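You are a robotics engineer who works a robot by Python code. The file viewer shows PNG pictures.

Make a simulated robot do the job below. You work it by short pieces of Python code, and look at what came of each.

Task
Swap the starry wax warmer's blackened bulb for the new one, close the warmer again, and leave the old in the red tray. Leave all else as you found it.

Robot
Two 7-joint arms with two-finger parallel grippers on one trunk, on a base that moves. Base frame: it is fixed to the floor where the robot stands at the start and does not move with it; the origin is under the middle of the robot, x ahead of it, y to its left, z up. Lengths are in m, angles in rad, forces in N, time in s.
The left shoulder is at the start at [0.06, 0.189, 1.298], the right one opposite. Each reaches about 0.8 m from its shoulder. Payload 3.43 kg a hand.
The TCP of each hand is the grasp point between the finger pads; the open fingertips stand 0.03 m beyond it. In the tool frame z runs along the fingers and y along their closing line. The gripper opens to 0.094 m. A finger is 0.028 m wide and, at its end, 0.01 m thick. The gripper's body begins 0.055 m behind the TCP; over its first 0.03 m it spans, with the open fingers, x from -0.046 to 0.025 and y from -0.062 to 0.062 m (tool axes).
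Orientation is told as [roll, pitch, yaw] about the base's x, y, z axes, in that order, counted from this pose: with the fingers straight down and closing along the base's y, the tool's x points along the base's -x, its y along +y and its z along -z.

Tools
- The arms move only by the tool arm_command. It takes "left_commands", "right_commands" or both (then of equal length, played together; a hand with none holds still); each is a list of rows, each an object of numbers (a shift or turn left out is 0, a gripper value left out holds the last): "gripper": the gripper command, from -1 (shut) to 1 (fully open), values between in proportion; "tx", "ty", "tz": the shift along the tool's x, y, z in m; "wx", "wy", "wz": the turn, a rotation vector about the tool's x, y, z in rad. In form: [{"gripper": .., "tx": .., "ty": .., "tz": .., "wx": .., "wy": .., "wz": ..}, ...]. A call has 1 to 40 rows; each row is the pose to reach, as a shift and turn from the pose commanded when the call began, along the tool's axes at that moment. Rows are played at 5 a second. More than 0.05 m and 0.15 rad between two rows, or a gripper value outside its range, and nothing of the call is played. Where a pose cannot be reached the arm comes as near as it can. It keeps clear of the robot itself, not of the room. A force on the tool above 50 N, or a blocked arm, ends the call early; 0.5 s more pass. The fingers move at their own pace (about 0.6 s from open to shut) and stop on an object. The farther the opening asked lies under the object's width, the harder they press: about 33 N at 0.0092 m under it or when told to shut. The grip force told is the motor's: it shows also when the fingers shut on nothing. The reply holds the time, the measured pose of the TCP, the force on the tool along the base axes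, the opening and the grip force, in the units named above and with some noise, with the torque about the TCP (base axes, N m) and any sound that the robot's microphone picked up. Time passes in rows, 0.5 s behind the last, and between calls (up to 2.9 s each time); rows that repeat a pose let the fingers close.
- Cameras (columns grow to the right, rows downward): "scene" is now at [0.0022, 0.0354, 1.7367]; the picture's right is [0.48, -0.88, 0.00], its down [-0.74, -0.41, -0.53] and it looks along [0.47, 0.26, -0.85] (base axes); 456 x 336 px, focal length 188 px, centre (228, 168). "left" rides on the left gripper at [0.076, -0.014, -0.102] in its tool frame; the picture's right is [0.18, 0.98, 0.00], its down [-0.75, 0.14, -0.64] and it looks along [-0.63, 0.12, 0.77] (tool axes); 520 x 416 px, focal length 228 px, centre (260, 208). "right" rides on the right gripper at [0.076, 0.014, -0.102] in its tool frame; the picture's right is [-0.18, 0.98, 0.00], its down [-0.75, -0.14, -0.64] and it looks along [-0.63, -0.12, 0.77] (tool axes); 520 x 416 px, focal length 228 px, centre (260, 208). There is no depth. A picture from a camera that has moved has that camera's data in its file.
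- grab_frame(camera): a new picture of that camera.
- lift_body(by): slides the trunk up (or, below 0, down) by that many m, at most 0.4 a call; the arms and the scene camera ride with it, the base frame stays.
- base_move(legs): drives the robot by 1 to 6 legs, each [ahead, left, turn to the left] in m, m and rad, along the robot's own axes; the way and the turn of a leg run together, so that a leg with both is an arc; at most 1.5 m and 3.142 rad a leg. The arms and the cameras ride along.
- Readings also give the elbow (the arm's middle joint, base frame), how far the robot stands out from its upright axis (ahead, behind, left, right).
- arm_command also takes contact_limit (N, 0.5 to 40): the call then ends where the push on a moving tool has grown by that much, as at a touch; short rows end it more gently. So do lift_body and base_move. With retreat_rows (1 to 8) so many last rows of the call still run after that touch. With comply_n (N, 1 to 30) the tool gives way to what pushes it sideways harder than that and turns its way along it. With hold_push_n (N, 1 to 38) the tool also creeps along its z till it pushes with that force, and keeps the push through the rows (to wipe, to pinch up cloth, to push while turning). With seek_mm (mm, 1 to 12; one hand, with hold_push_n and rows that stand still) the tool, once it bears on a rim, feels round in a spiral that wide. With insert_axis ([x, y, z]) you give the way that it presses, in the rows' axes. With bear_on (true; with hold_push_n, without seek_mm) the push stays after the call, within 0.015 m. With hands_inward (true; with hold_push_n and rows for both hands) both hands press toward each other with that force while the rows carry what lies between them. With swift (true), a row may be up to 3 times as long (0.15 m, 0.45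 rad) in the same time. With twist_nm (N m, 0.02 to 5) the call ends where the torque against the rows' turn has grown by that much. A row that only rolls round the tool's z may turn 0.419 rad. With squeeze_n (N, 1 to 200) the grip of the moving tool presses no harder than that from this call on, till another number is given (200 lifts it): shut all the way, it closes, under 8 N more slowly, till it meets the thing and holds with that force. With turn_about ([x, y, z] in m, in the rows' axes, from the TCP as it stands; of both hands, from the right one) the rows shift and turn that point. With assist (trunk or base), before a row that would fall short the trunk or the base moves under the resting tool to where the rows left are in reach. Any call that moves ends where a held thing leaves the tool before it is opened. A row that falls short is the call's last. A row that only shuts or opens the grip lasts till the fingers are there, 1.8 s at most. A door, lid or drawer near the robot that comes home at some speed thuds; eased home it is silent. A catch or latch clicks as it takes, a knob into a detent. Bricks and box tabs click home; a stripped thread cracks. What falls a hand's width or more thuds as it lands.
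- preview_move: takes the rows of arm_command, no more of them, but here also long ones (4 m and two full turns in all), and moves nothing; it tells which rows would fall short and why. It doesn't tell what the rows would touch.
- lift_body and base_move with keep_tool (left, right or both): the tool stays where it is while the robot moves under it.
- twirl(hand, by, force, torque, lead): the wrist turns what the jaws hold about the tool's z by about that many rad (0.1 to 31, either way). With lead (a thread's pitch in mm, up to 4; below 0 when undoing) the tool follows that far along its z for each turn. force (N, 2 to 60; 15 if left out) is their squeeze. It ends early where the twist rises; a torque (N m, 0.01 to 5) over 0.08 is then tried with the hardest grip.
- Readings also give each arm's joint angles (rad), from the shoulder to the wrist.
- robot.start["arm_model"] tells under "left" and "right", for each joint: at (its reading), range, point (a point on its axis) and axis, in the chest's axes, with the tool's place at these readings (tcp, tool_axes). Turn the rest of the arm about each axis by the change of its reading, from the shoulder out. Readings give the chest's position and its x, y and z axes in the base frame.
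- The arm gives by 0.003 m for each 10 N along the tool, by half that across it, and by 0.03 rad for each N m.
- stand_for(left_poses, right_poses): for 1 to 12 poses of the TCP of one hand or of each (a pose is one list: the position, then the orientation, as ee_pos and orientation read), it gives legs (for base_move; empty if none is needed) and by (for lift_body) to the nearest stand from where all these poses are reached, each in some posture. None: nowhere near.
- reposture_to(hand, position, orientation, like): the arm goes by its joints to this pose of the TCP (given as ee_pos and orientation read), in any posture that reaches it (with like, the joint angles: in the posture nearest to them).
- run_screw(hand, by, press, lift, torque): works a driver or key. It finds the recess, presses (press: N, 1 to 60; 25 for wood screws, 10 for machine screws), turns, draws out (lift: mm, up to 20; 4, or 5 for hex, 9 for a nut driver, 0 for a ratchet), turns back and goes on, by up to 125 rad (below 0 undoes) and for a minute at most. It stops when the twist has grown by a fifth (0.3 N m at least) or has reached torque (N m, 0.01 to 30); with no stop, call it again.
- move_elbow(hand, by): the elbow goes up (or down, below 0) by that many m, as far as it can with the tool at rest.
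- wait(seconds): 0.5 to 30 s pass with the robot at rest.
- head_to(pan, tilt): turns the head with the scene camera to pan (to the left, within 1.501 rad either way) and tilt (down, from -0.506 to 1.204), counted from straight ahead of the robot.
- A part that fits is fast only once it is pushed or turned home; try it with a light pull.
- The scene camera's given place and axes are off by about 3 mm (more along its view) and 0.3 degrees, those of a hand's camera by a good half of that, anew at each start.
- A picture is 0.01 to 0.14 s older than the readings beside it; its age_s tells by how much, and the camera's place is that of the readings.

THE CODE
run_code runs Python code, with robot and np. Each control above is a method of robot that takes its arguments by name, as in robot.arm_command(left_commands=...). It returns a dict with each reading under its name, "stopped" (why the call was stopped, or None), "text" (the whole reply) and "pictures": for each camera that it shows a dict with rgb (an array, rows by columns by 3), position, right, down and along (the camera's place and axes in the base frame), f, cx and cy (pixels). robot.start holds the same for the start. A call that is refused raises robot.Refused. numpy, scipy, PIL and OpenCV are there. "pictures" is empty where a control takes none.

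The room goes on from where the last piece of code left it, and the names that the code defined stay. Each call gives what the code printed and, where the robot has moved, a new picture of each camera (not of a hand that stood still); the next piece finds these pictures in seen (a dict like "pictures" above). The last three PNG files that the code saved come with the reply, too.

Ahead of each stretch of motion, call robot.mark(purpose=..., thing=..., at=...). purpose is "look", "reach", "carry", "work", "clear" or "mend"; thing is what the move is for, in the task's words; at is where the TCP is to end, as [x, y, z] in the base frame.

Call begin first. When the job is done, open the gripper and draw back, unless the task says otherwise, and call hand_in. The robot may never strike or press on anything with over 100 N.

Request:
begin()

```text
The code runs in /workdir/runs/start0.
t: 0.0
left_ee_pos: [0.361, 0.4122, 1.155]
left_orientation: [0.0, 0.001, 0.0]
left_wrist_force: [-0.4, -0.3, 0.2]
left_wrist_torque: [-0.02, -0.02, 0.0]
left_finger_gap: 0.0941
left_finger_force: 0.0
left_joint angles: [0.637, 0.346, 0.314, 1.813, 0.0, 0.67, -0.637]
left_elbow: [0.2045, 0.293, 1.5523]
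right_ee_pos: [0.2841, 0.0363, 1.2032]
right_orientation: [0.0, 0.001, 0.002]
right_wrist_force: [-0.2, -0.1, -0.8]
right_wrist_torque: [0.01, -0.03, 0.03]
right_finger_gap: 0.0939
right_finger_force: 0.1
right_joint angles: [-0.784, 0.147, 0.22, 2.063, 0.0, 0.712, 0.782]
right_elbow: [0.1398, -0.1107, 1.5916]
trunk travel left (down, up): [-0.87, 0.12]
robot x, y, heading: [-0.0009, -0.0006, -0.0]
stands out: [0.416, 0.23, 0.474, 0.28]
chest position: [0.0011, 0.0018, 1.298]
chest axes: [[1.0, 0.0, -0.001], [0.0, 1.0, -0.0012], [0.001, 0.0012, 1.0]]
head pan, tilt: [0.504, 1.009]
at 0 s; pictures: scene, right, left
```

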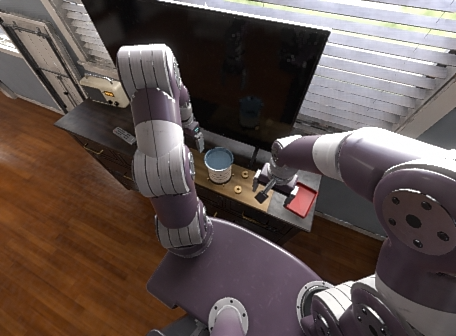

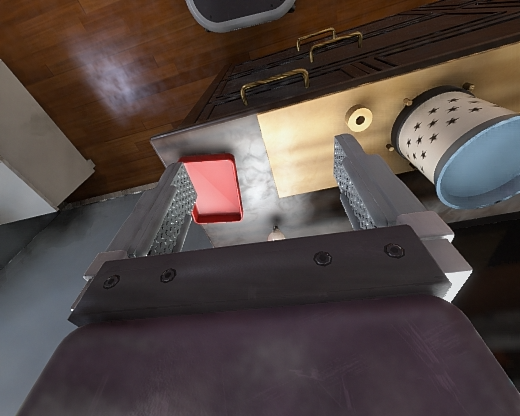

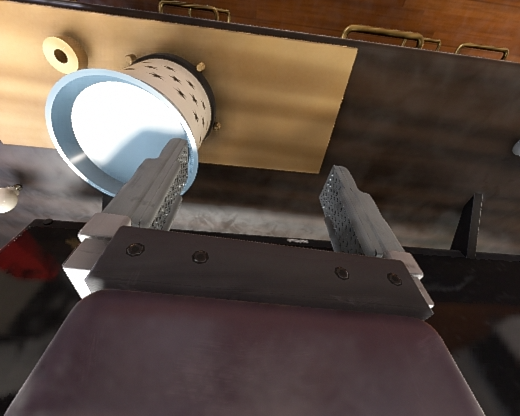

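```python
from PIL import Image
import cv2
print(robot.start.keys())
P=robot.start['pictures']
for k,v in P.items():
    print(k,{a:(np.round(b,4).tolist() if a!='rgb' else b.shape) for a,b in v.items()})
def crop(p,box,s,name):
    im=Image.fromarray(p['rgb'] if isinstance(p,dict) else p).crop(box)
    im=im.resize((int(im.width*s),int(im.height*s)),Image.BICUBIC); im.save(name)
crop(P['scene'],(170,120,330,240),7,'a.png')
crop(P['right'],(130,40,520,280),3,'b.png')
crop(P['left'],(0,0,360,260),3,'c.png')
print(robot.start['arm_model'])
print(robot.start['text'])
```

```text
dict_keys(['stopped', 'text', 't', 'left_ee_pos', 'left_orientation', 'left_wrist_force', 'left_wrist_torque', 'left_finger_gap', 'left_finger_force', 'left_joint angles', 'left_elbow', 'right_ee_pos', 'right_orientation', 'right_wrist_force', 'right_wrist_torque', 'right_finger_gap', 'right_finger_force', 'right_joint angles', 'right_elbow', 'trunk travel left (down, up)', 'robot x, y, heading', 'stands out', 'chest position', 'chest axes', 'head pan, tilt', 'pictures', 'arm_model'])
scene {'position': [0.0022, 0.0354, 1.7367], 'right': [0.4829, -0.8757, 0.0006], 'down': [-0.7415, -0.4093, -0.5316], 'along': [0.4658, 0.2563, -0.847], 'f': 188.2, 'cx': 228.0, 'cy': 168.0, 'age_s': 0.047, 'rgb': (336, 456, 3)}
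right {'position': [0.2095, 0.0499, 1.3056], 'right': [0.1843, 0.9829, -0.0004], 'down': [0.7544, -0.1412, 0.6411], 'along': [0.6301, -0.1184, -0.7675], 'f': 227.6, 'cx': 260.0, 'cy': 208.0, 'age_s': 0.044, 'rgb': (416, 520, 3)}
left {'position': [0.2866, 0.3966, 1.2572], 'right': [-0.1841, 0.9829, 0.0001], 'down': [0.7555, 0.1415, 0.6396], 'along': [0.6287, 0.1179, -0.7687], 'f': 227.6, 'cx': 260.0, 'cy': 208.0, 'age_s': 0.021, 'rgb': (416, 520, 3)}
{'left': {'at': [0.63687, 0.3454, 0.31398, 1.81287, -0.00017, 0.66933, -0.63652], 'range': [[-2.25147, 2.25147], [-0.31416, 2.70526], [-0.45379, 1.65806], [0.03491, 2.56563], [-2.86234, 2.86234], [-2.00713, 0.95993], [-3.00197, 3.00197]], 'point': [[0.0589, 0.1874, -0.0993], [0.0588, 0.1873, 0.0007], [0.1018, 0.219, 0.1501], [0.202, 0.2931, 0.2546], [0.2671, 0.3412, 0.2083], [0.3589, 0.4093, 0.0642], [0.359, 0.4093, -0.0058]], 'axis': [[-0.001, -0.0012, 1.0], [-0.5947, 0.8039, 0.0004], [-0.5947, 0.8039, 0.0004], [-0.5947, 0.8039, 0.0004], [-0.4995, -0.3699, 0.7834], [-0.5946, 0.804, 0.0005], [-0.0007, -0.0012, 1.0]], 'slides': [False, False, False, False, False, False, False], 'tcp': [0.3591, 0.4095, -0.1408], 'tool_axes': [[-1.0, -0.0002, -0.0007], [-0.0002, 1.0, 0.0012], [0.0007, 0.0012, -1.0]]}, 'right': {'at': [-0.78295, 0.14643, 0.21991, 2.06298, 0.0, 0.71244, 0.78261], 'range': [[-2.25147, 2.25147], [-0.31416, 2.70526], [-0.45379, 1.65806], [0.03491, 2.56563], [-2.86234, 2.86234], [-2.00713, 0.95993], [-3.00197, 3.00197]], 'point': [[0.0589, -0.1903, -0.0998], [0.0588, -0.1904, 0.0002], [0.075, -0.1743, 0.1573], [0.1382, -0.1115, 0.2933], [0.1969, -0.053, 0.2506], [0.2822, 0.032, 0.1115], [0.2823, 0.0321, 0.0415]], 'axis': [[0.001, 0.0012, -1.0], [-0.7054, 0.7088, 0.0002], [-0.7054, 0.7088, 0.0002], [-0.7054, 0.7088, 0.0002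], [0.464, 0.462, -0.7558], [-0.7054, 0.7088, 0.0002], [0.0009, 0.0012, -1.0]], 'slides': [False, False, False, False, False, False, False], 'tcp': [0.2824, 0.0322, -0.0935], 'tool_axes': [[-1.0, -0.0003, -0.0009], [-0.0003, 1.0, 0.0012], [0.0009, 0.0012, -1.0]]}}
t: 0.0
left_ee_pos: [0.361, 0.4122, 1.155]
left_orientation: [0.0, 0.001, 0.0]
left_wrist_force: [-0.4, -0.3, 0.2]
left_wrist_torque: [-0.02, -0.02, 0.0]
left_finger_gap: 0.0941
left_finger_force: 0.0
left_joint angles: [0.637, 0.346, 0.314, 1.813, 0.0, 0.67, -0.637]
left_elbow: [0.2045, 0.293, 1.5523]
right_ee_pos: [0.2841, 0.0363, 1.2032]
right_orientation: [0.0, 0.001, 0.002]
right_wrist_force: [-0.2, -0.1, -0.8]
right_wrist_torque: [0.01, -0.03, 0.03]
right_finger_gap: 0.0939
right_finger_force: 0.1
right_joint angles: [-0.784, 0.147, 0.22, 2.063, 0.0, 0.712, 0.782]
right_elbow: [0.1398, -0.1107, 1.5916]
trunk travel left (down, up): [-0.87, 0.12]
robot x, y, heading: [-0.0009, -0.0006, -0.0]
stands out: [0.416, 0.23, 0.474, 0.28]
chest position: [0.0011, 0.0018, 1.298]
chest axes: [[1.0, 0.0, -0.001], [0.0, 1.0, -0.0012], [0.001, 0.0012, 1.0]]
head pan, tilt: [0.504, 1.009]
at 0 s; pictures: a.png, b.png, c.png
```

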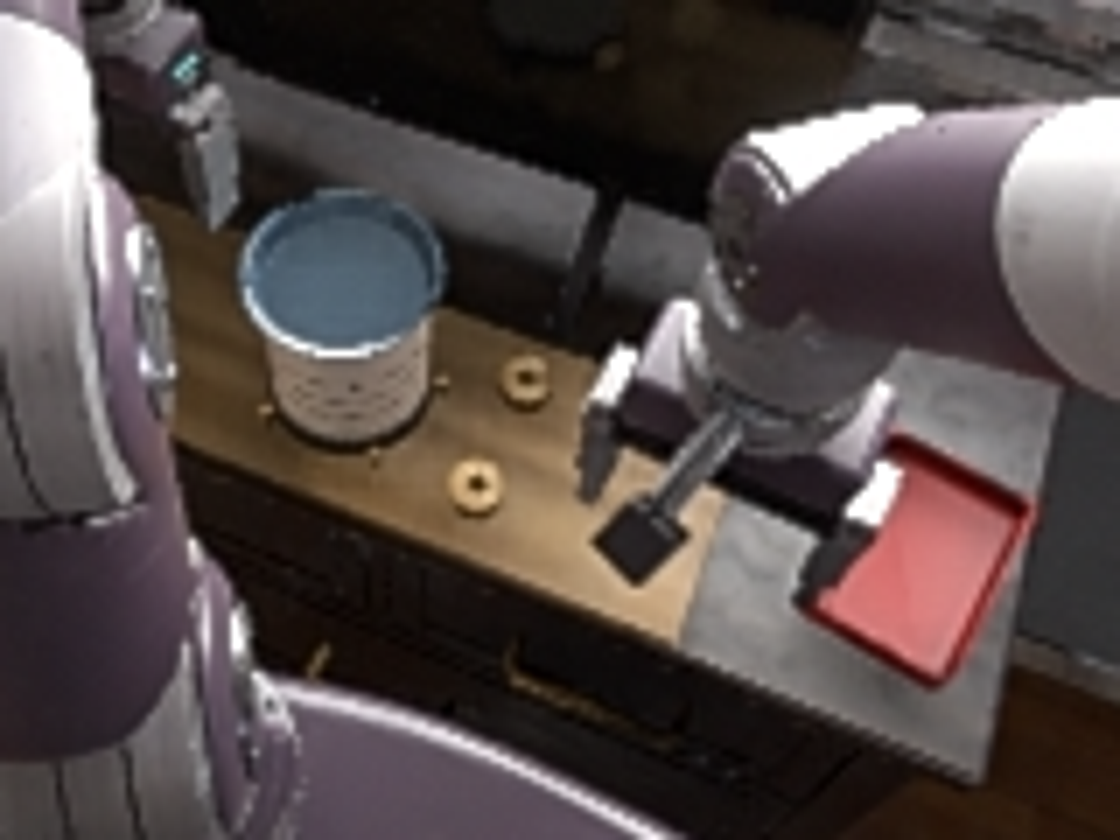

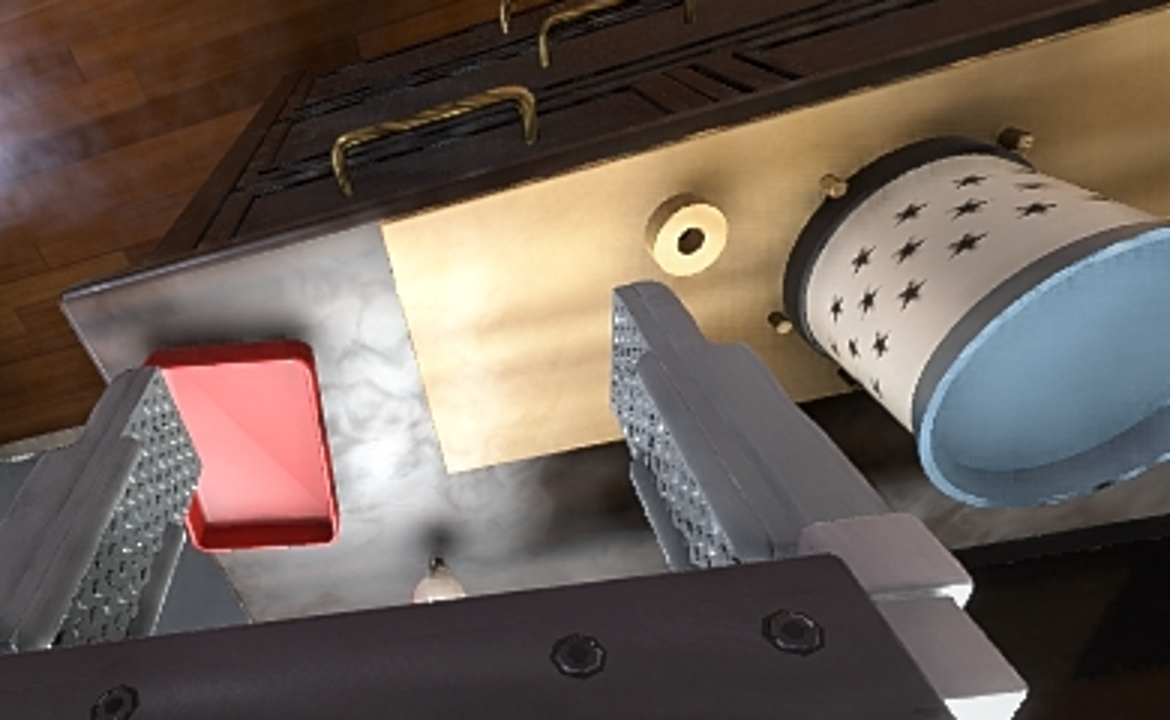

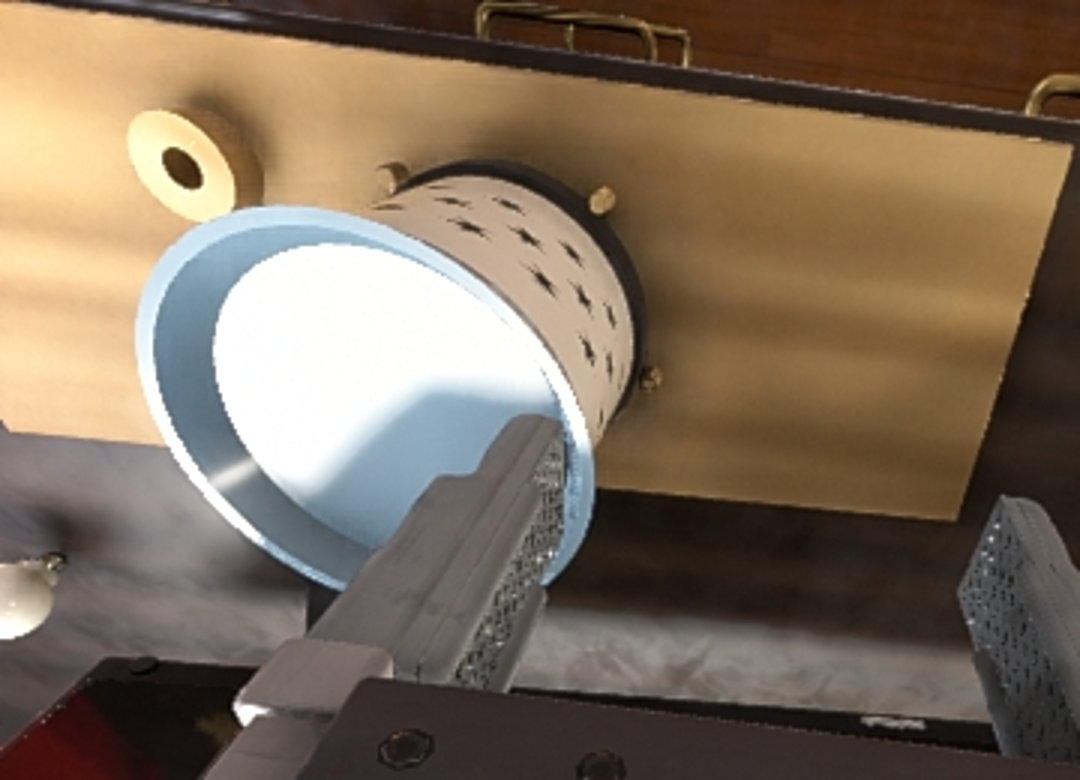

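```python
def ray(p,u,v):
    d=np.array(p['along'])+np.array(p['right'])*(u-p['cx'])/p['f']+np.array(p['down'])*(v-p['cy'])/p['f']
    return np.array(p['position']),d/np.linalg.norm(d)
def tri(obs):
    A=np.zeros((3,3));b=np.zeros(3);rs=[]
    for p,u,v in obs:
        o,d=ray(p,u,v);M=np.eye(3)-np.outer(d,d);A+=M;b+=M@o;rs.append((o,M))
    x=np.linalg.solve(A,b)
    return np.round(x,4),[round(float(np.linalg.norm(M@(x-o))),4) for o,M in rs]
def onz(p,u,v,z):
    o,d=ray(p,u,v);return np.round(o+d*(z-o[2])/d[2],4)
def proj(p,X):
    d=np.array(X)-np.array(p['position']);z=d@np.array(p['along'])
    return np.stack([p['cx']+p['f']*(d@np.array(p['right']))/z,p['cy']+p['f']*(d@np.array(p['down']))/z],-1)
S,R,L=P['scene'],P['right'],P['left']
s=lambda u,v:(S,170+u/7,120+v/7)
r=lambda u,v:(R,130+u/3,40+v/3)
l=lambda u,v:(L,u/3,v/3)
print('ring1',tri([s(476,484),r(690,241),l(182,167)]))
print('mat corner near right',tri([s(680,645),r(382,225)]))
print('mat corner far right',tri([s(724,490),r(449,473)]))
print('bulb',tri([r(437,567),l(55,562)]))
print('pin',tri([s(375,457),r(831,186),l(388,180)]))
print('pin',tri([s(266,410),r(1022,142),l(601,201)]))
print('table corner',tri([s(978,780),r(62,298)]))
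print('tray corner',tri([s(935,686),r(150,355)]),tri([s(895,432),r(335,540)]))
crop(P['scene'],(0,0,456,336),3,'a.png')
crop(P['right'],(240,200,320,260),12,'b.png')
crop(P['left'],(0,160,80,240),12,'c.png')
```

```text
ring1 (array([0.3591, 0.1792, 0.9461]), [0.0013, 0.0012, 0.0014])
mat corner near right (array([0.3325, 0.0197, 0.9145]), [0.0031, 0.0031])
mat corner far right (array([0.3117, 0.0395, 1.171 ]), [0.006, 0.006])
bulb (array([0.594 , 0.0155, 0.9221]), [0.0009, 0.0009])
pin (array([0.3495, 0.2508, 0.9351]), [0.0018, 0.0023, 0.0032])
pin (array([0.3422, 0.3342, 0.9396]), [0.0021, 0.0017, 0.0014])
table corner (array([ 0.3391, -0.1727,  0.9177]), [0.0028, 0.0028])
tray corner (array([ 0.3791, -0.1315,  0.927 ]), [0.0021, 0.0021]) (array([ 0.5334, -0.0524,  0.942 ]), [0.001, 0.001])
at 0 s; pictures: a.png, b.png, c.png
```

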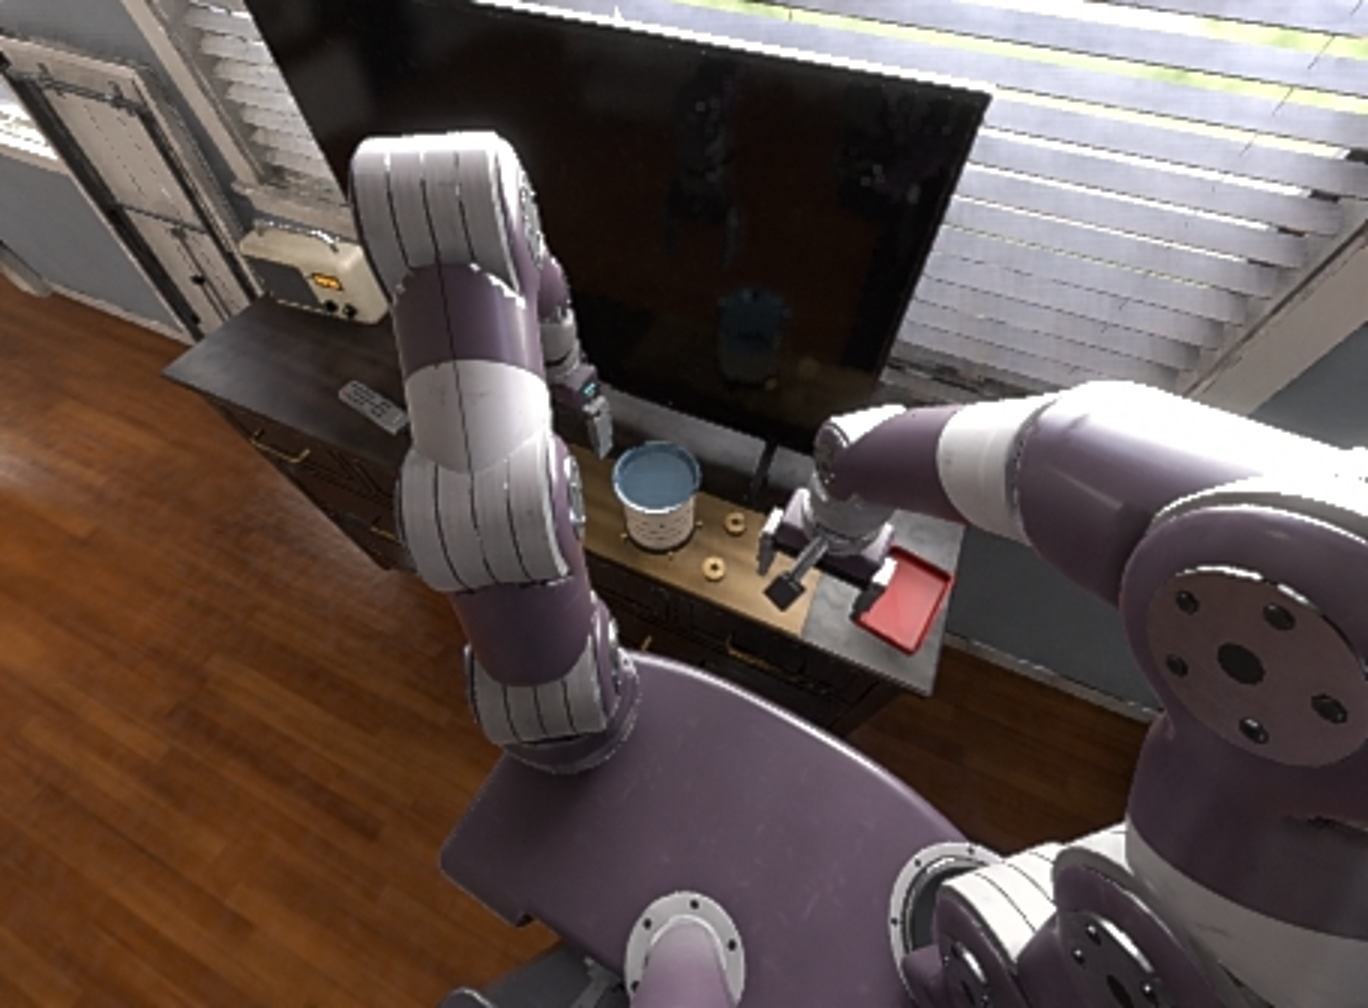

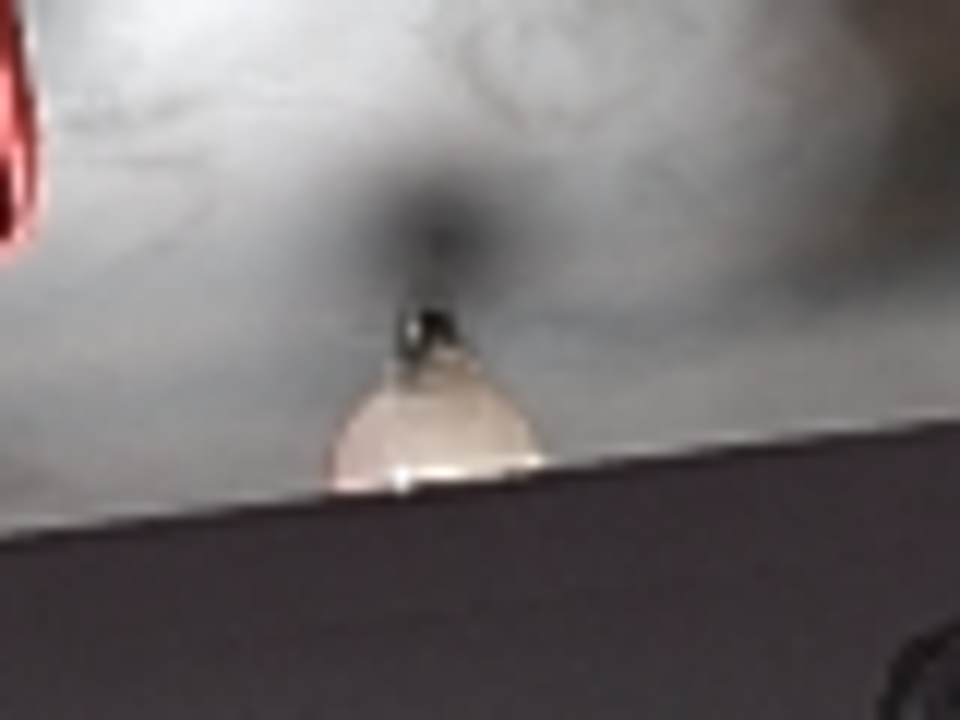

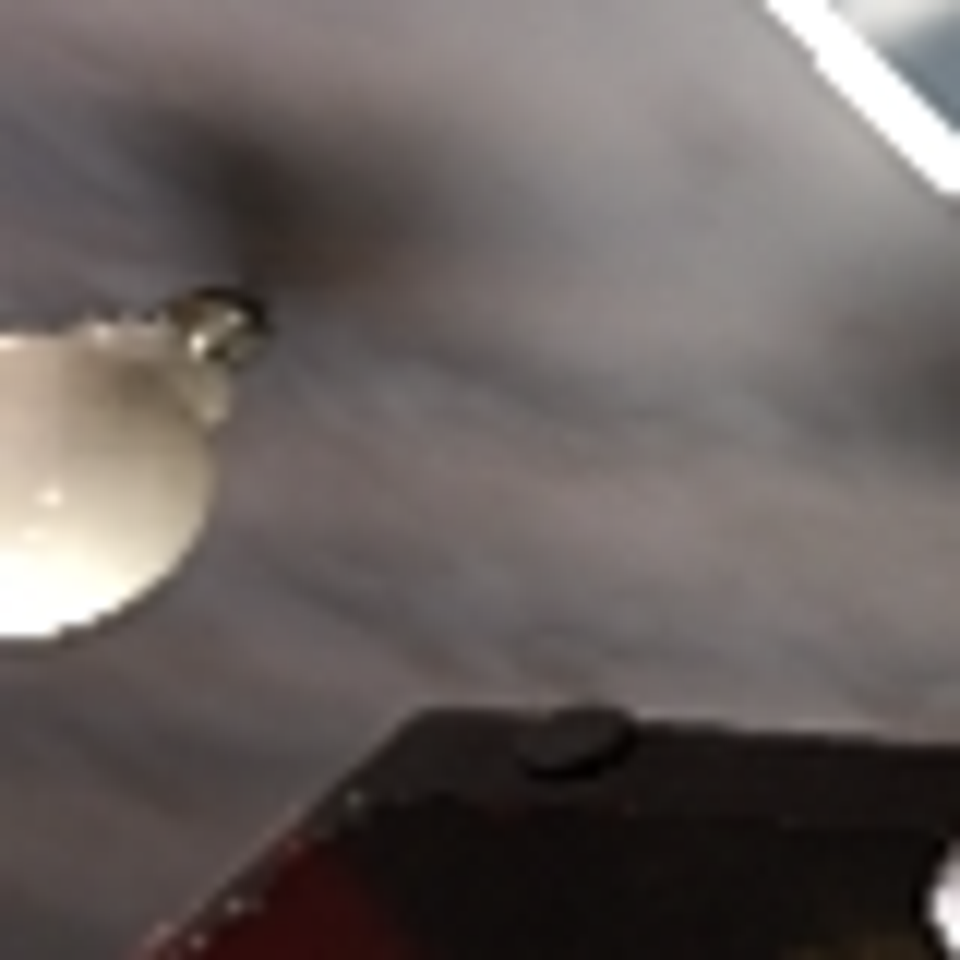

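```python
def avg(cam,n=4):
    fs=[robot.grab_frame(camera=cam)['pictures'][cam] for i in range(n)]
    p=dict(fs[-1]);p['rgb']=np.mean([f['rgb'].astype(float) for f in fs],0).round().astype(np.uint8)
    for k in ['position','right','down','along']: p[k]=np.mean([f[k] for f in fs],0)
    return p
S,R,L=avg('scene'),avg('right'),avg('left')
from PIL import ImageDraw
def gcrop(p,box,s,name,step=10,curves=(),gamma=1.0):
    a=p['rgb']
    if gamma!=1: a=(255*(a/255.)**gamma).astype(np.uint8)
    im=Image.fromarray(a).crop(box); im=im.resize((int(im.width*s),int(im.height*s)),Image.BICUBIC)
    d=ImageDraw.Draw(im)
    if step:
        for u in range((box[0]//step+1)*step,box[2],step):
            d.line([((u-box[0])*s,0),((u-box[0])*s,8)],fill=(0,255,0)); d.text(((u-box[0])*s+2,8),str(u),fill=(0,255,0))
        for v in range((box[1]//step+1)*step,box[3],step):
            d.line([(0,(v-box[1])*s),(8,(v-box[1])*s)],fill=(0,255,0)); d.text((10,(v-box[1])*s-5),str(v),fill=(0,255,0))
    for c in curves:
        q=proj(p,np.atleast_2d(c))
        for u,v in q:
            x,y=(u-box[0])*s,(v-box[1])*s
            d.ellipse([x-1.2,y-1.2,x+1.2,y+1.2],fill=(255,0,255))
    im.save(name)
def circ(c,r,n=60):
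    t=np.linspace(0,2*np.pi,n,endpoint=False)
    return np.array(c)+r*np.stack([np.cos(t),np.sin(t),0*t],-1)
from scipy.optimize import least_squares
def fitcirc(obs,x0):
    def f(x):
        out=[]
        for p,u,v in obs:
            o,d=ray(p,u,v);t=(x[2]-o[2])/d[2];q=o+d*t
            out.append((np.hypot(q[0]-x[0],q[1]-x[1])-x[3])/t*p['f'])
        return out
    res=least_squares(f,x0);return np.round(res.x,4),np.round(res.fun,1)
s=lambda u,v:(S,170+u/7,120+v/7)
r=lambda u,v:(R,130+u/3,40+v/3)
l=lambda u,v:(L,u/3,v/3)
obs=[s(240,272),s(340,188),s(446,265),s(345,359),s(270,330),s(420,325),r(918,440),r(950,495),r(1020,507),r(1120,488),r(960,350),r(1050,280),r(1150,232),l(136,330),l(180,240),l(280,206),l(400,232),l(510,310),l(580,410),l(594,500),l(560,575),l(330,585),l(220,510),l(160,420)]
print(fitcirc(obs,[0.4,0.3,1.07,0.06]))
obs=[r(783,280),r(810,212),r(880,155),r(950,137),r(800,330),l(480,160),l(550,182),l(630,260),l(650,330),l(635,390),s(350,450),s(290,430),s(410,425)]
print(fitcirc(obs,[0.4,0.3,.94,0.06]))
gcrop(R,(370,70,520,220),7,'a.png')
gcrop(L,(30,30,240,210),5,'b.png')
gcrop(S,(195,135,265,200),14,'c.png')
```

```text
(array([0.3964, 0.2975, 1.069 , 0.0623]), array([ 0.2, -0.5,  0.5,  1.6,  0.4,  0.8, -0.2, -0.7, -0.3,  2.8,  0.9,
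       -0.1,  1. ,  0.2, -0.1, -0.1, -0.1, -0.8, -0.4, -0.3,  0.4, -0.6,
       -0.1, -0.9]))
(array([0.3964, 0.2982, 0.9241, 0.0568]), array([-0.5,  0.7,  1. ,  1.3, -0.8,  0.4, -1.5, -1.1,  0.1,  1.1, -0.4,
       -0. , -0.2]))
at 0 s; pictures: a.png, b.png, c.png
```

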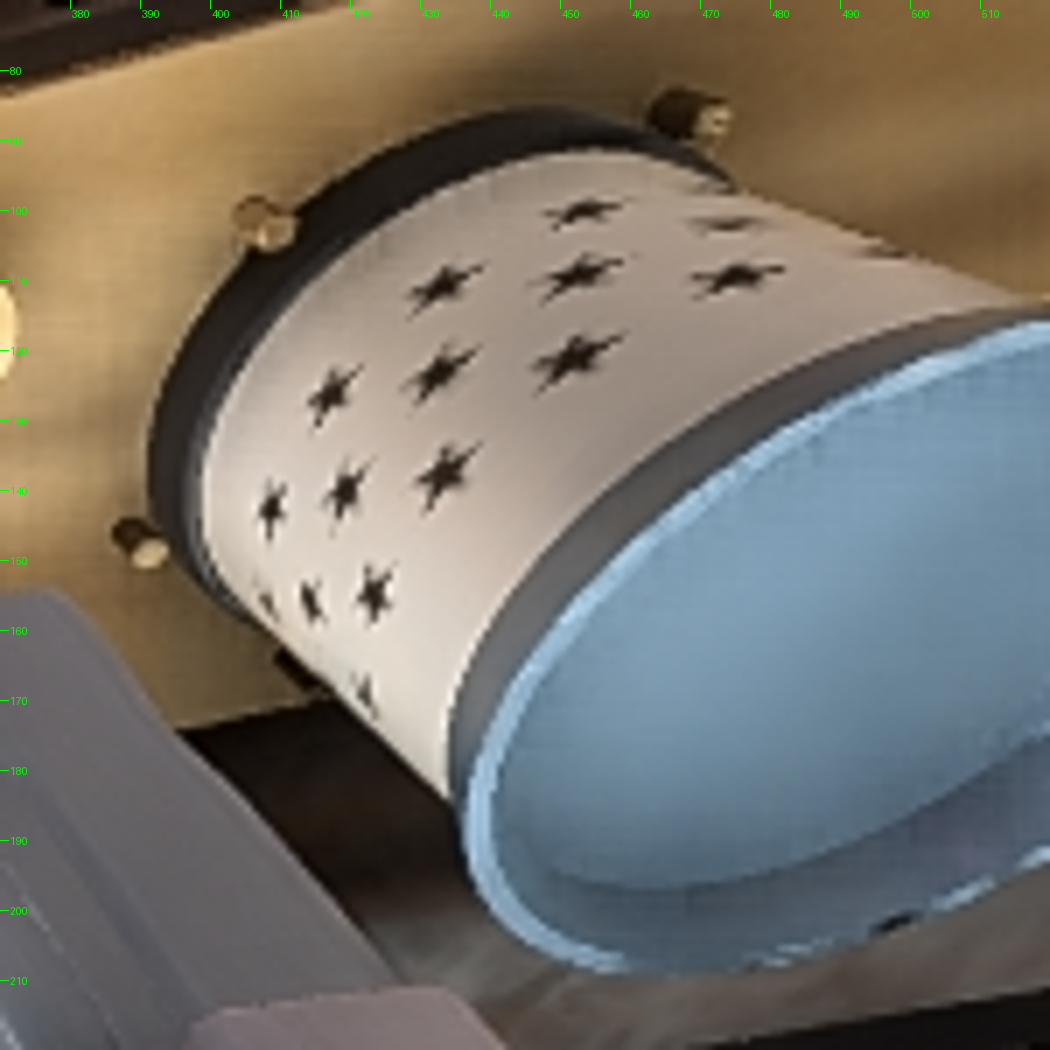

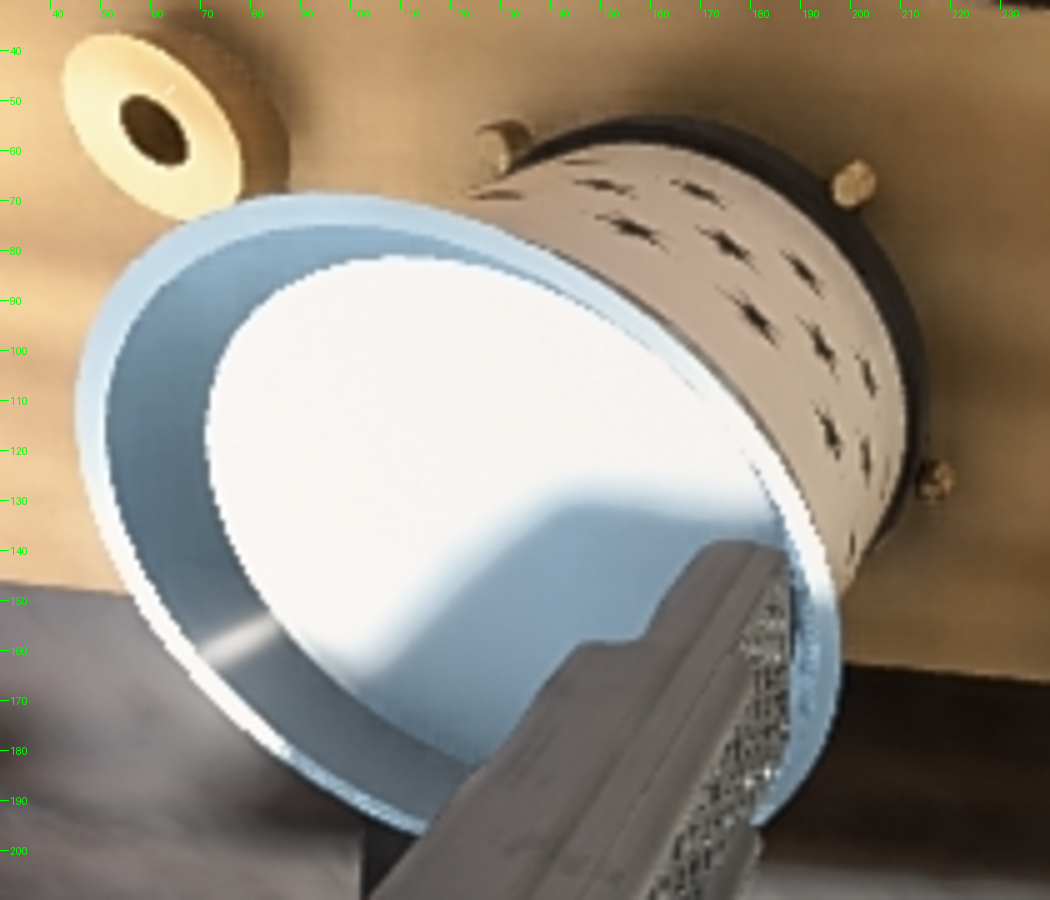

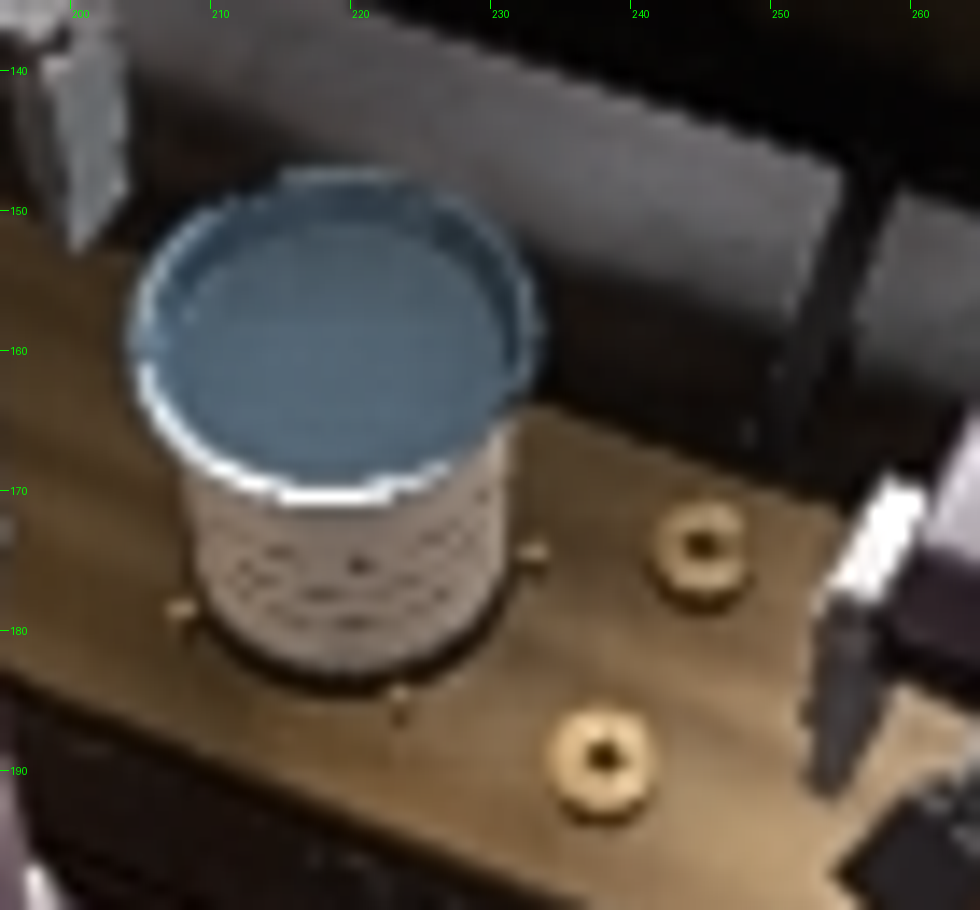

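```python
r=lambda u,v:(R,370+u/7,70+v/7)
l=lambda u,v:(L,30+u/5,30+v/5)
s=lambda u,v:(S,195+u/14,135+v/14)
print('outer',fitcirc([r(466,820),r(500,920),r(600,970),r(700,976),r(850,945),r(1000,885),r(500,700),r(600,565),r(750,440),r(900,360),r(1040,320),l(75,400),l(110,285),l(200,213),l(320,191),l(450,213),l(600,290),l(720,390),l(800,510),l(842,650),l(820,760),l(765,825),l(410,835),l(270,755),l(150,620),l(90,500)],[.4,.3,1.07,.06]))
print('inner',fitcirc([r(494,820),r(520,900),r(600,952),r(700,962),r(530,700),r(620,585),r(760,465),r(900,388),r(1040,342),l(105,420),l(135,320),l(220,248),l(340,225),l(450,244),l(120,520),l(190,650),l(290,748),l(400,812)],[.4,.3,1.07,.06]))
print('floor',fitcirc([r(560,872),r(660,888),r(800,865),r(950,800),r(1040,742),l(205,440),l(235,335),l(310,275),l(400,256),l(500,272),l(230,545),l(290,630),l(380,710),l(470,762)],[.4,.3,1.05,.05]))
print('outer lower',fitcirc([r(447,750),r(470,660),r(550,540),r(700,420),r(850,345),r(1000,305),r(452,810)],[.3964,.2975,1.05,.05]))
print('sleeve bottom',fitcirc([r(200,480),r(220,390),r(300,280),r(420,192),r(580,150),r(700,170),r(215,560),l(560,160),l(650,141),l(760,175),l(850,260),l(905,390),l(895,500)],[.3964,.2975,.95,.05]))
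print('base bottom',fitcirc([r(147,460),r(165,370),r(220,280),r(330,180),r(450,118),r(530,105),r(620,120),r(165,540),l(560,140),l(660,114),l(770,140),l(890,275),l(926,400)],[.3964,.2975,.93,.05]))
print('ring top',fitcirc([l(62,80),l(110,32),l(180,60),l(235,140),l(240,190),l(180,218),l(110,175),l(72,120),s(550,760),s(604,708),s(658,760),s(604,808),(R,130+650/3,40+240/3),(R,130+690/3,40+204/3),(R,130+728/3,40+235/3),(R,130+685/3,40+276/3)],[.36,.18,.945,.02]))
print('ring hole',fitcirc([l(120,115),l(140,95),l(175,115),l(189,150),l(170,166),l(135,148),s(588,757),s(604,742),s(620,757),s(604,772),(R,130+677/3,40+243/3),(R,130+692/3,40+228/3),(R,130+704/3,40+239/3),(R,130+688/3,40+255/3)],[.36,.18,.945,.02]))
print('ring2',onz(*s(702,545),0.945))
for uv in [(357,48),(319,173),(0,143)]: print('board',onz(L,*uv,0.924))
for uv in [(257.3,115),(279.7,197.7)]: print('board',onz(R,*uv,0.924))
print('tv corner L', ray(L,35,219), 'feet', onz(L,477,193,0.92),onz(S,250,167,0.92),onz(L,104,196,0.92))
gcrop(L,(0,130,520,330),2.5,'a.png',step=20,gamma=0.6)
gcrop(S,(150,10,350,250),5,'b.png',step=20,gamma=0.6)
gcrop(R,(0,0,520,416),2.3,'c.png',step=20,gamma=0.6)
```

```text
outer (array([0.3965, 0.297 , 1.069 , 0.0624]), array([-1. , -0.9, -0.6, -0. ,  0.3,  1.1, -0.4,  0.6,  1.6,  1.8,  1.2,
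       -0.2,  0.1,  0.2,  0.1, -0.1, -1.1, -0.8, -1.1,  0.1,  0.6,  0.6,
        0.2,  0.5, -0.7, -0.4]))
inner (array([0.3959, 0.2978, 1.0694, 0.0583]), array([-0.6, -0.5, -0. ,  0.3, -0.4, -0.2,  0.8,  1.2,  1.3, -0. , -0.2,
       -0.3, -0.5, -0.9,  0.1,  0.4,  0.4, -0.2]))
floor (array([0.3943, 0.299 , 1.0584, 0.0506]), array([ 1. ,  0.2,  0. ,  0.2,  0.5,  0.4,  0.1, -0.1, -0.1, -0.3,  0.6,
       -0.4, -1. , -0.5]))
outer lower (array([0.2171, 0.0601, 1.2952, 0.0024]), array([-0.3, -0.1,  0.4, -0.1, -0.2,  0.1,  0.2]))
sleeve bottom (array([0.3949, 0.298 , 0.9464, 0.0541]), array([-0.4,  0.5,  0.7,  0.8,  0.5,  1.8, -0.5, -0.5, -0.5, -0.5, -1. ,
       -0.6,  0.8]))
base bottom (array([0.3934, 0.2966, 0.928 , 0.0564]), array([-0.2,  0.1,  0. ,  0.1,  0.9,  1. ,  1.4,  0.2, -0.4, -1. , -0.3,
       -1.3,  0.4]))
ring top (array([0.3599, 0.1788, 0.9457, 0.0184]), array([-0.3, -0.9, -0.6, -0.6,  0. ,  0.4,  0. , -0.2, -0.1, -0.3, -0. ,
        0.3,  0.7,  1. ,  1.2, -0.5]))
ring hole (array([0.3599, 0.1797, 0.947 , 0.0069]), array([-0.1, -0.6, -0.3,  0.2,  0.5,  0.5, -0.4, -0.8, -0. ,  0.2, -0.1,
        0.8,  0.2, -0.7]))
ring2 [0.4481 0.1854 0.945 ]
board [0.2918 0.5162 0.924 ]
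board [0.4652 0.5315 0.924 ]
board [0.5049 0.0305 0.924 ]
board [0.328  0.0231 0.924 ]
board [0.5026 0.037  0.924 ]
tv corner L (array([0.2866, 0.3966, 1.2572]), array([ 0.60215656, -0.60195932, -0.52445444])) feet [0.4544 0.8315 0.92  ] [0.5113 0.1864 0.92  ] [0.5871 0.1599 0.92  ]
at 0 s; pictures: a.png, b.png, c.png
```

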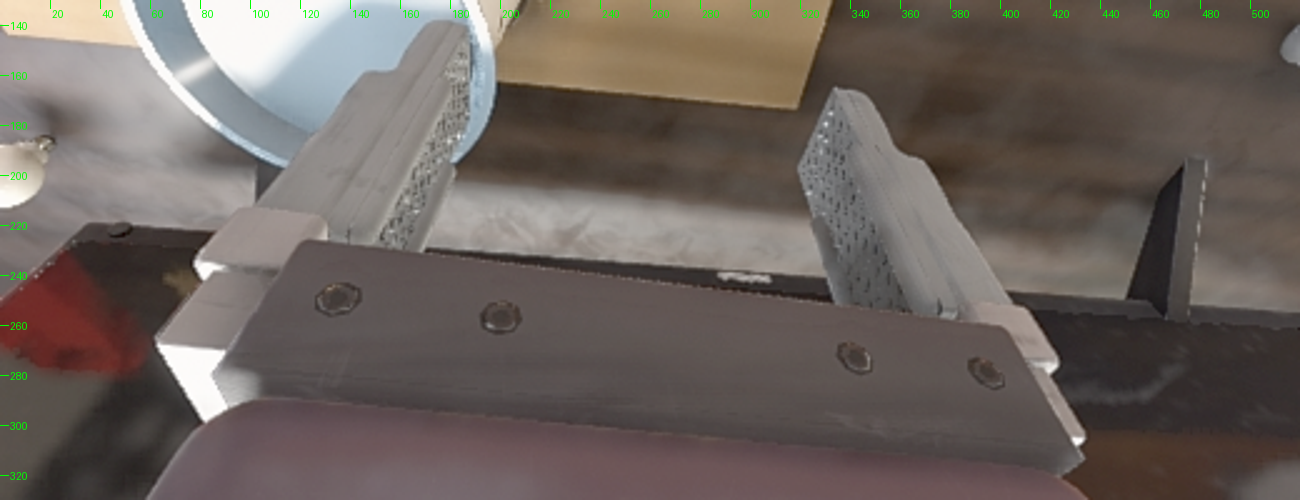

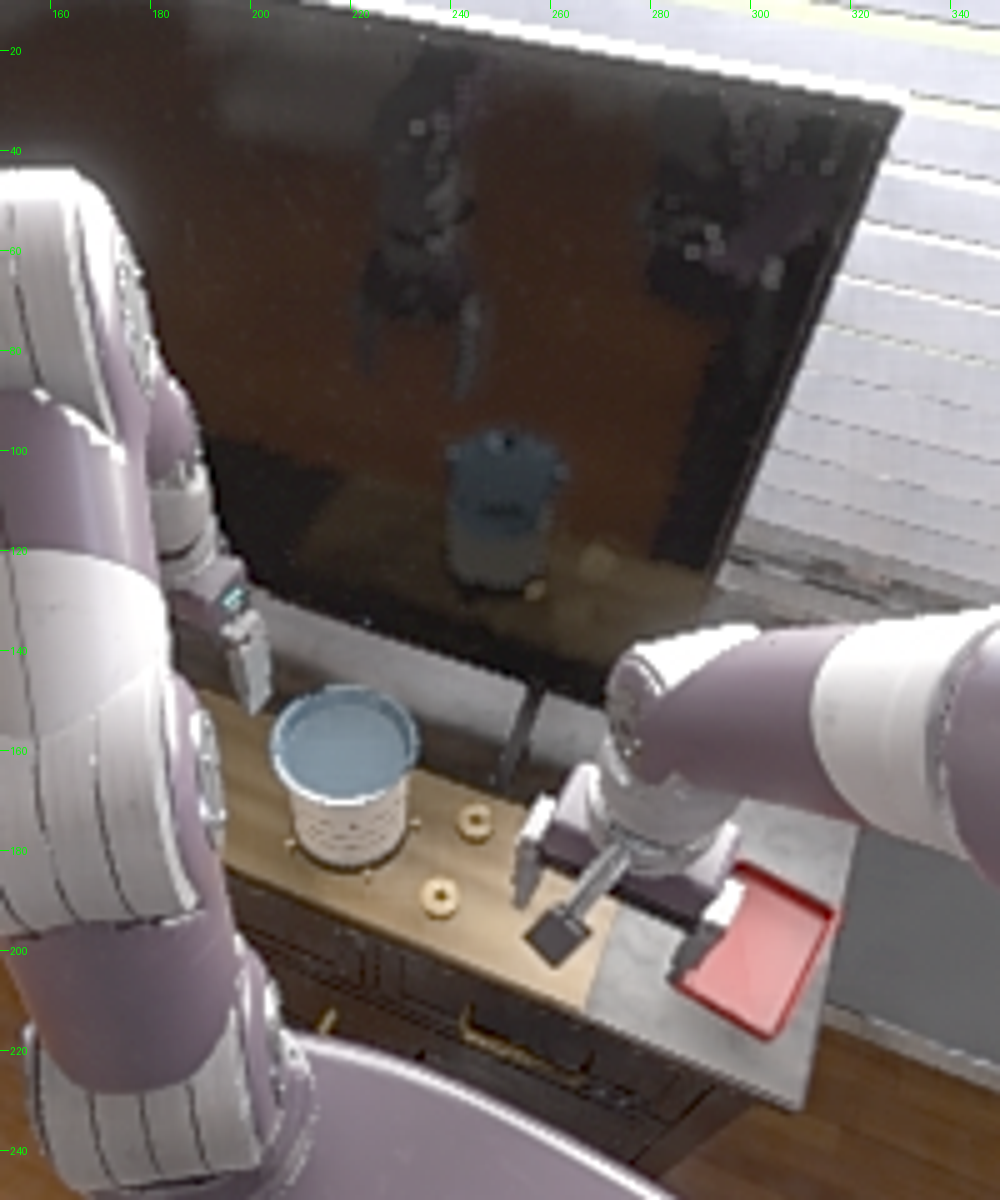

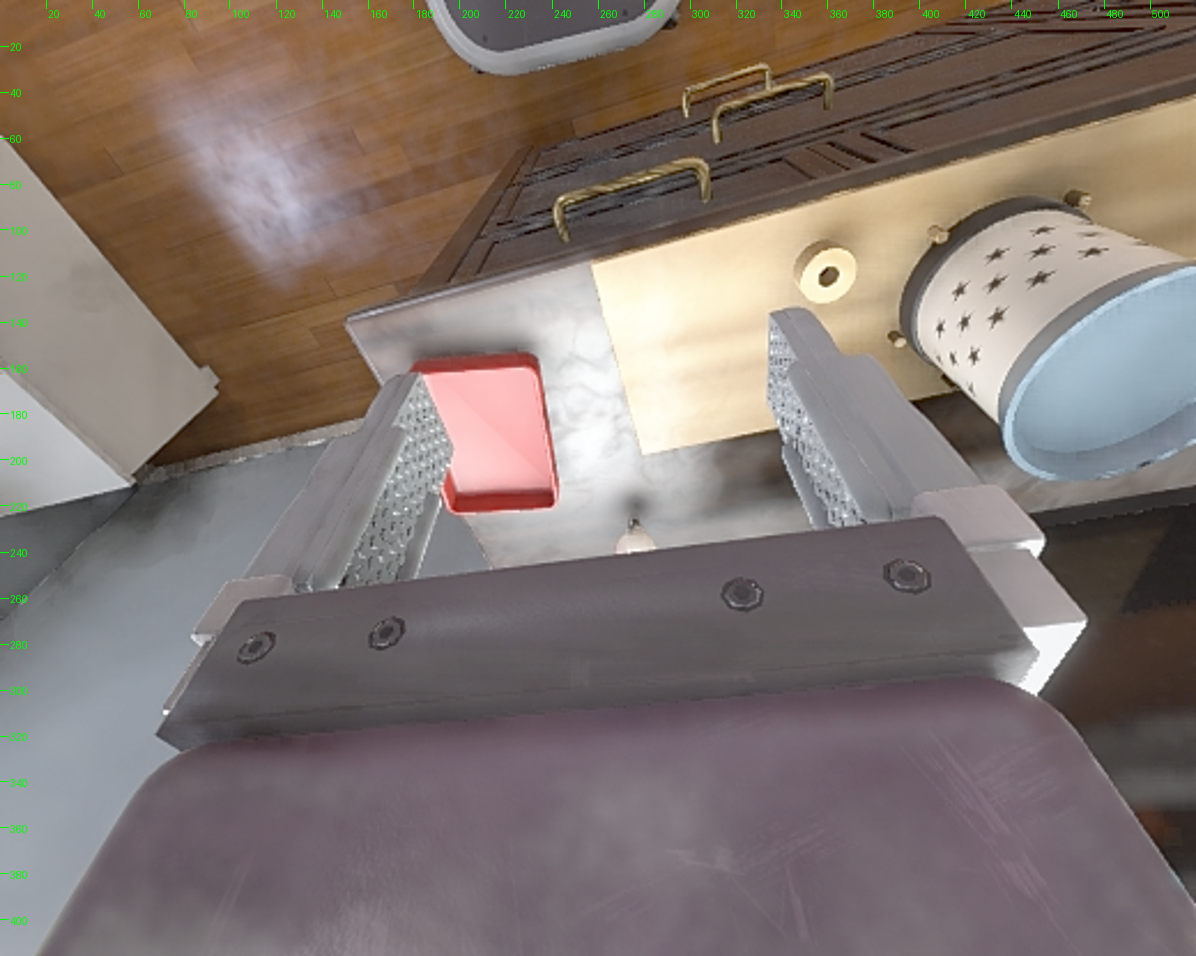

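```python
def fitfix(obs,c,x0):
    def f(x):
        out=[]
        for p,u,v in obs:
            o,d=ray(p,u,v);t=(x[0]-o[2])/d[2];q=o+d*t
            out.append((np.hypot(q[0]-c[0],q[1]-c[1])-x[1])/t*p['f'])
        return out
    res=least_squares(f,x0);return np.round(res.x,4),np.round(res.fun,1)
C=(0.3962,0.2974)
print('floor',fitfix([r(560,872),r(660,888),r(800,865),r(950,800),r(1040,742),l(205,440),l(235,335),l(310,275),l(400,256),l(500,272),l(230,545),l(290,630),l(380,710),l(470,762)],C,[1.05,.05]))
print('floor L',fitfix([l(205,440),l(235,335),l(310,275),l(400,256),l(500,272),l(230,545),l(290,630),l(380,710),l(470,762),l(660,362),l(755,470)],C,[1.05,.05]))
print('outer lower',fitfix([r(447,750),r(470,660),r(550,540),r(700,420),r(850,345),r(1000,305),r(452,810),l(620,298)],C,[1.05,.05]))
# sleeve silhouettes
for o_ in [r(445,795),r(350,700),r(260,620),r(740,192),r(880,243),r(1000,297),l(480,186),l(850,580),l(885,520)]:
    o,d=ray(*o_); t=((np.array(C)-o[:2])@d[:2])/(d[:2]@d[:2]); q=o+t*d; print('sil',round(np.hypot(*(q[:2]-C)),4),round(q[2],4))
print('bulb glass',tri([(R,276.5,240.5),(L,2,200)]))
# TV right edge
e1=ray(S,150+903/5,10+108/5);e2=ray(S,150+705/5,10+615/5);n=np.cross(e1[1],e2[1])
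for uv in [(35,219),(0,250)]:
    o,d=ray(L,*uv);t=(e1[0]-o)@n/(d@n);print('tv edge',o+t*d)
o,d=e1;print(o+d*(0.6-o[0])/d[0])
gcrop(L,(30,30,240,210),5,'a.png',curves=[circ([*C,1.069],.0624),circ([*C,1.069],.0583),circ([*C,1.055],.052)])
gcrop(R,(370,70,520,220),7,'b.png',curves=[circ([*C,1.069],.0624),circ([*C,1.069],.0583),circ([*C,1.055],.052)])
gcrop(L,(290,150,450,330),6,'c.png',gamma=0.7)
```

```text
floor (array([1.056 , 0.0512]), array([-0.4, -0.3,  0.5,  1.5,  2.2,  0.2,  0.1,  0.2,  0.4,  0.3,  0.2,
       -0.9, -1.6, -1.1]))
floor L (array([1.0551, 0.0512]), array([ 0.6,  0.3,  0.2,  0.2, -0. ,  0.8, -0.2, -0.9, -0.4, -0.5, -0.1]))
outer lower (array([1.049 , 0.0546]), array([-0.5, -0.5,  0.1,  0.2,  0.8,  1.9,  0.3, -1.4]))
sil 0.0529 1.0352
sil 0.0523 0.9984
sil 0.0532 0.9601
sil 0.057 0.9716
sil 0.0571 1.0057
sil 0.0559 1.0319
sil 0.0546 0.9954
sil 0.0536 0.9997
sil 0.0552 0.9621
bulb glass (array([0.596 , 0.0153, 0.9566]), [0.0009, 0.0009])
tv edge [0.61853802 0.06477071 0.96809517]
tv edge [0.61743185 0.06563766 1.03715128]
[0.6        0.07105827 1.51891443]
at 0 s; pictures: a.png, b.png, c.png
```

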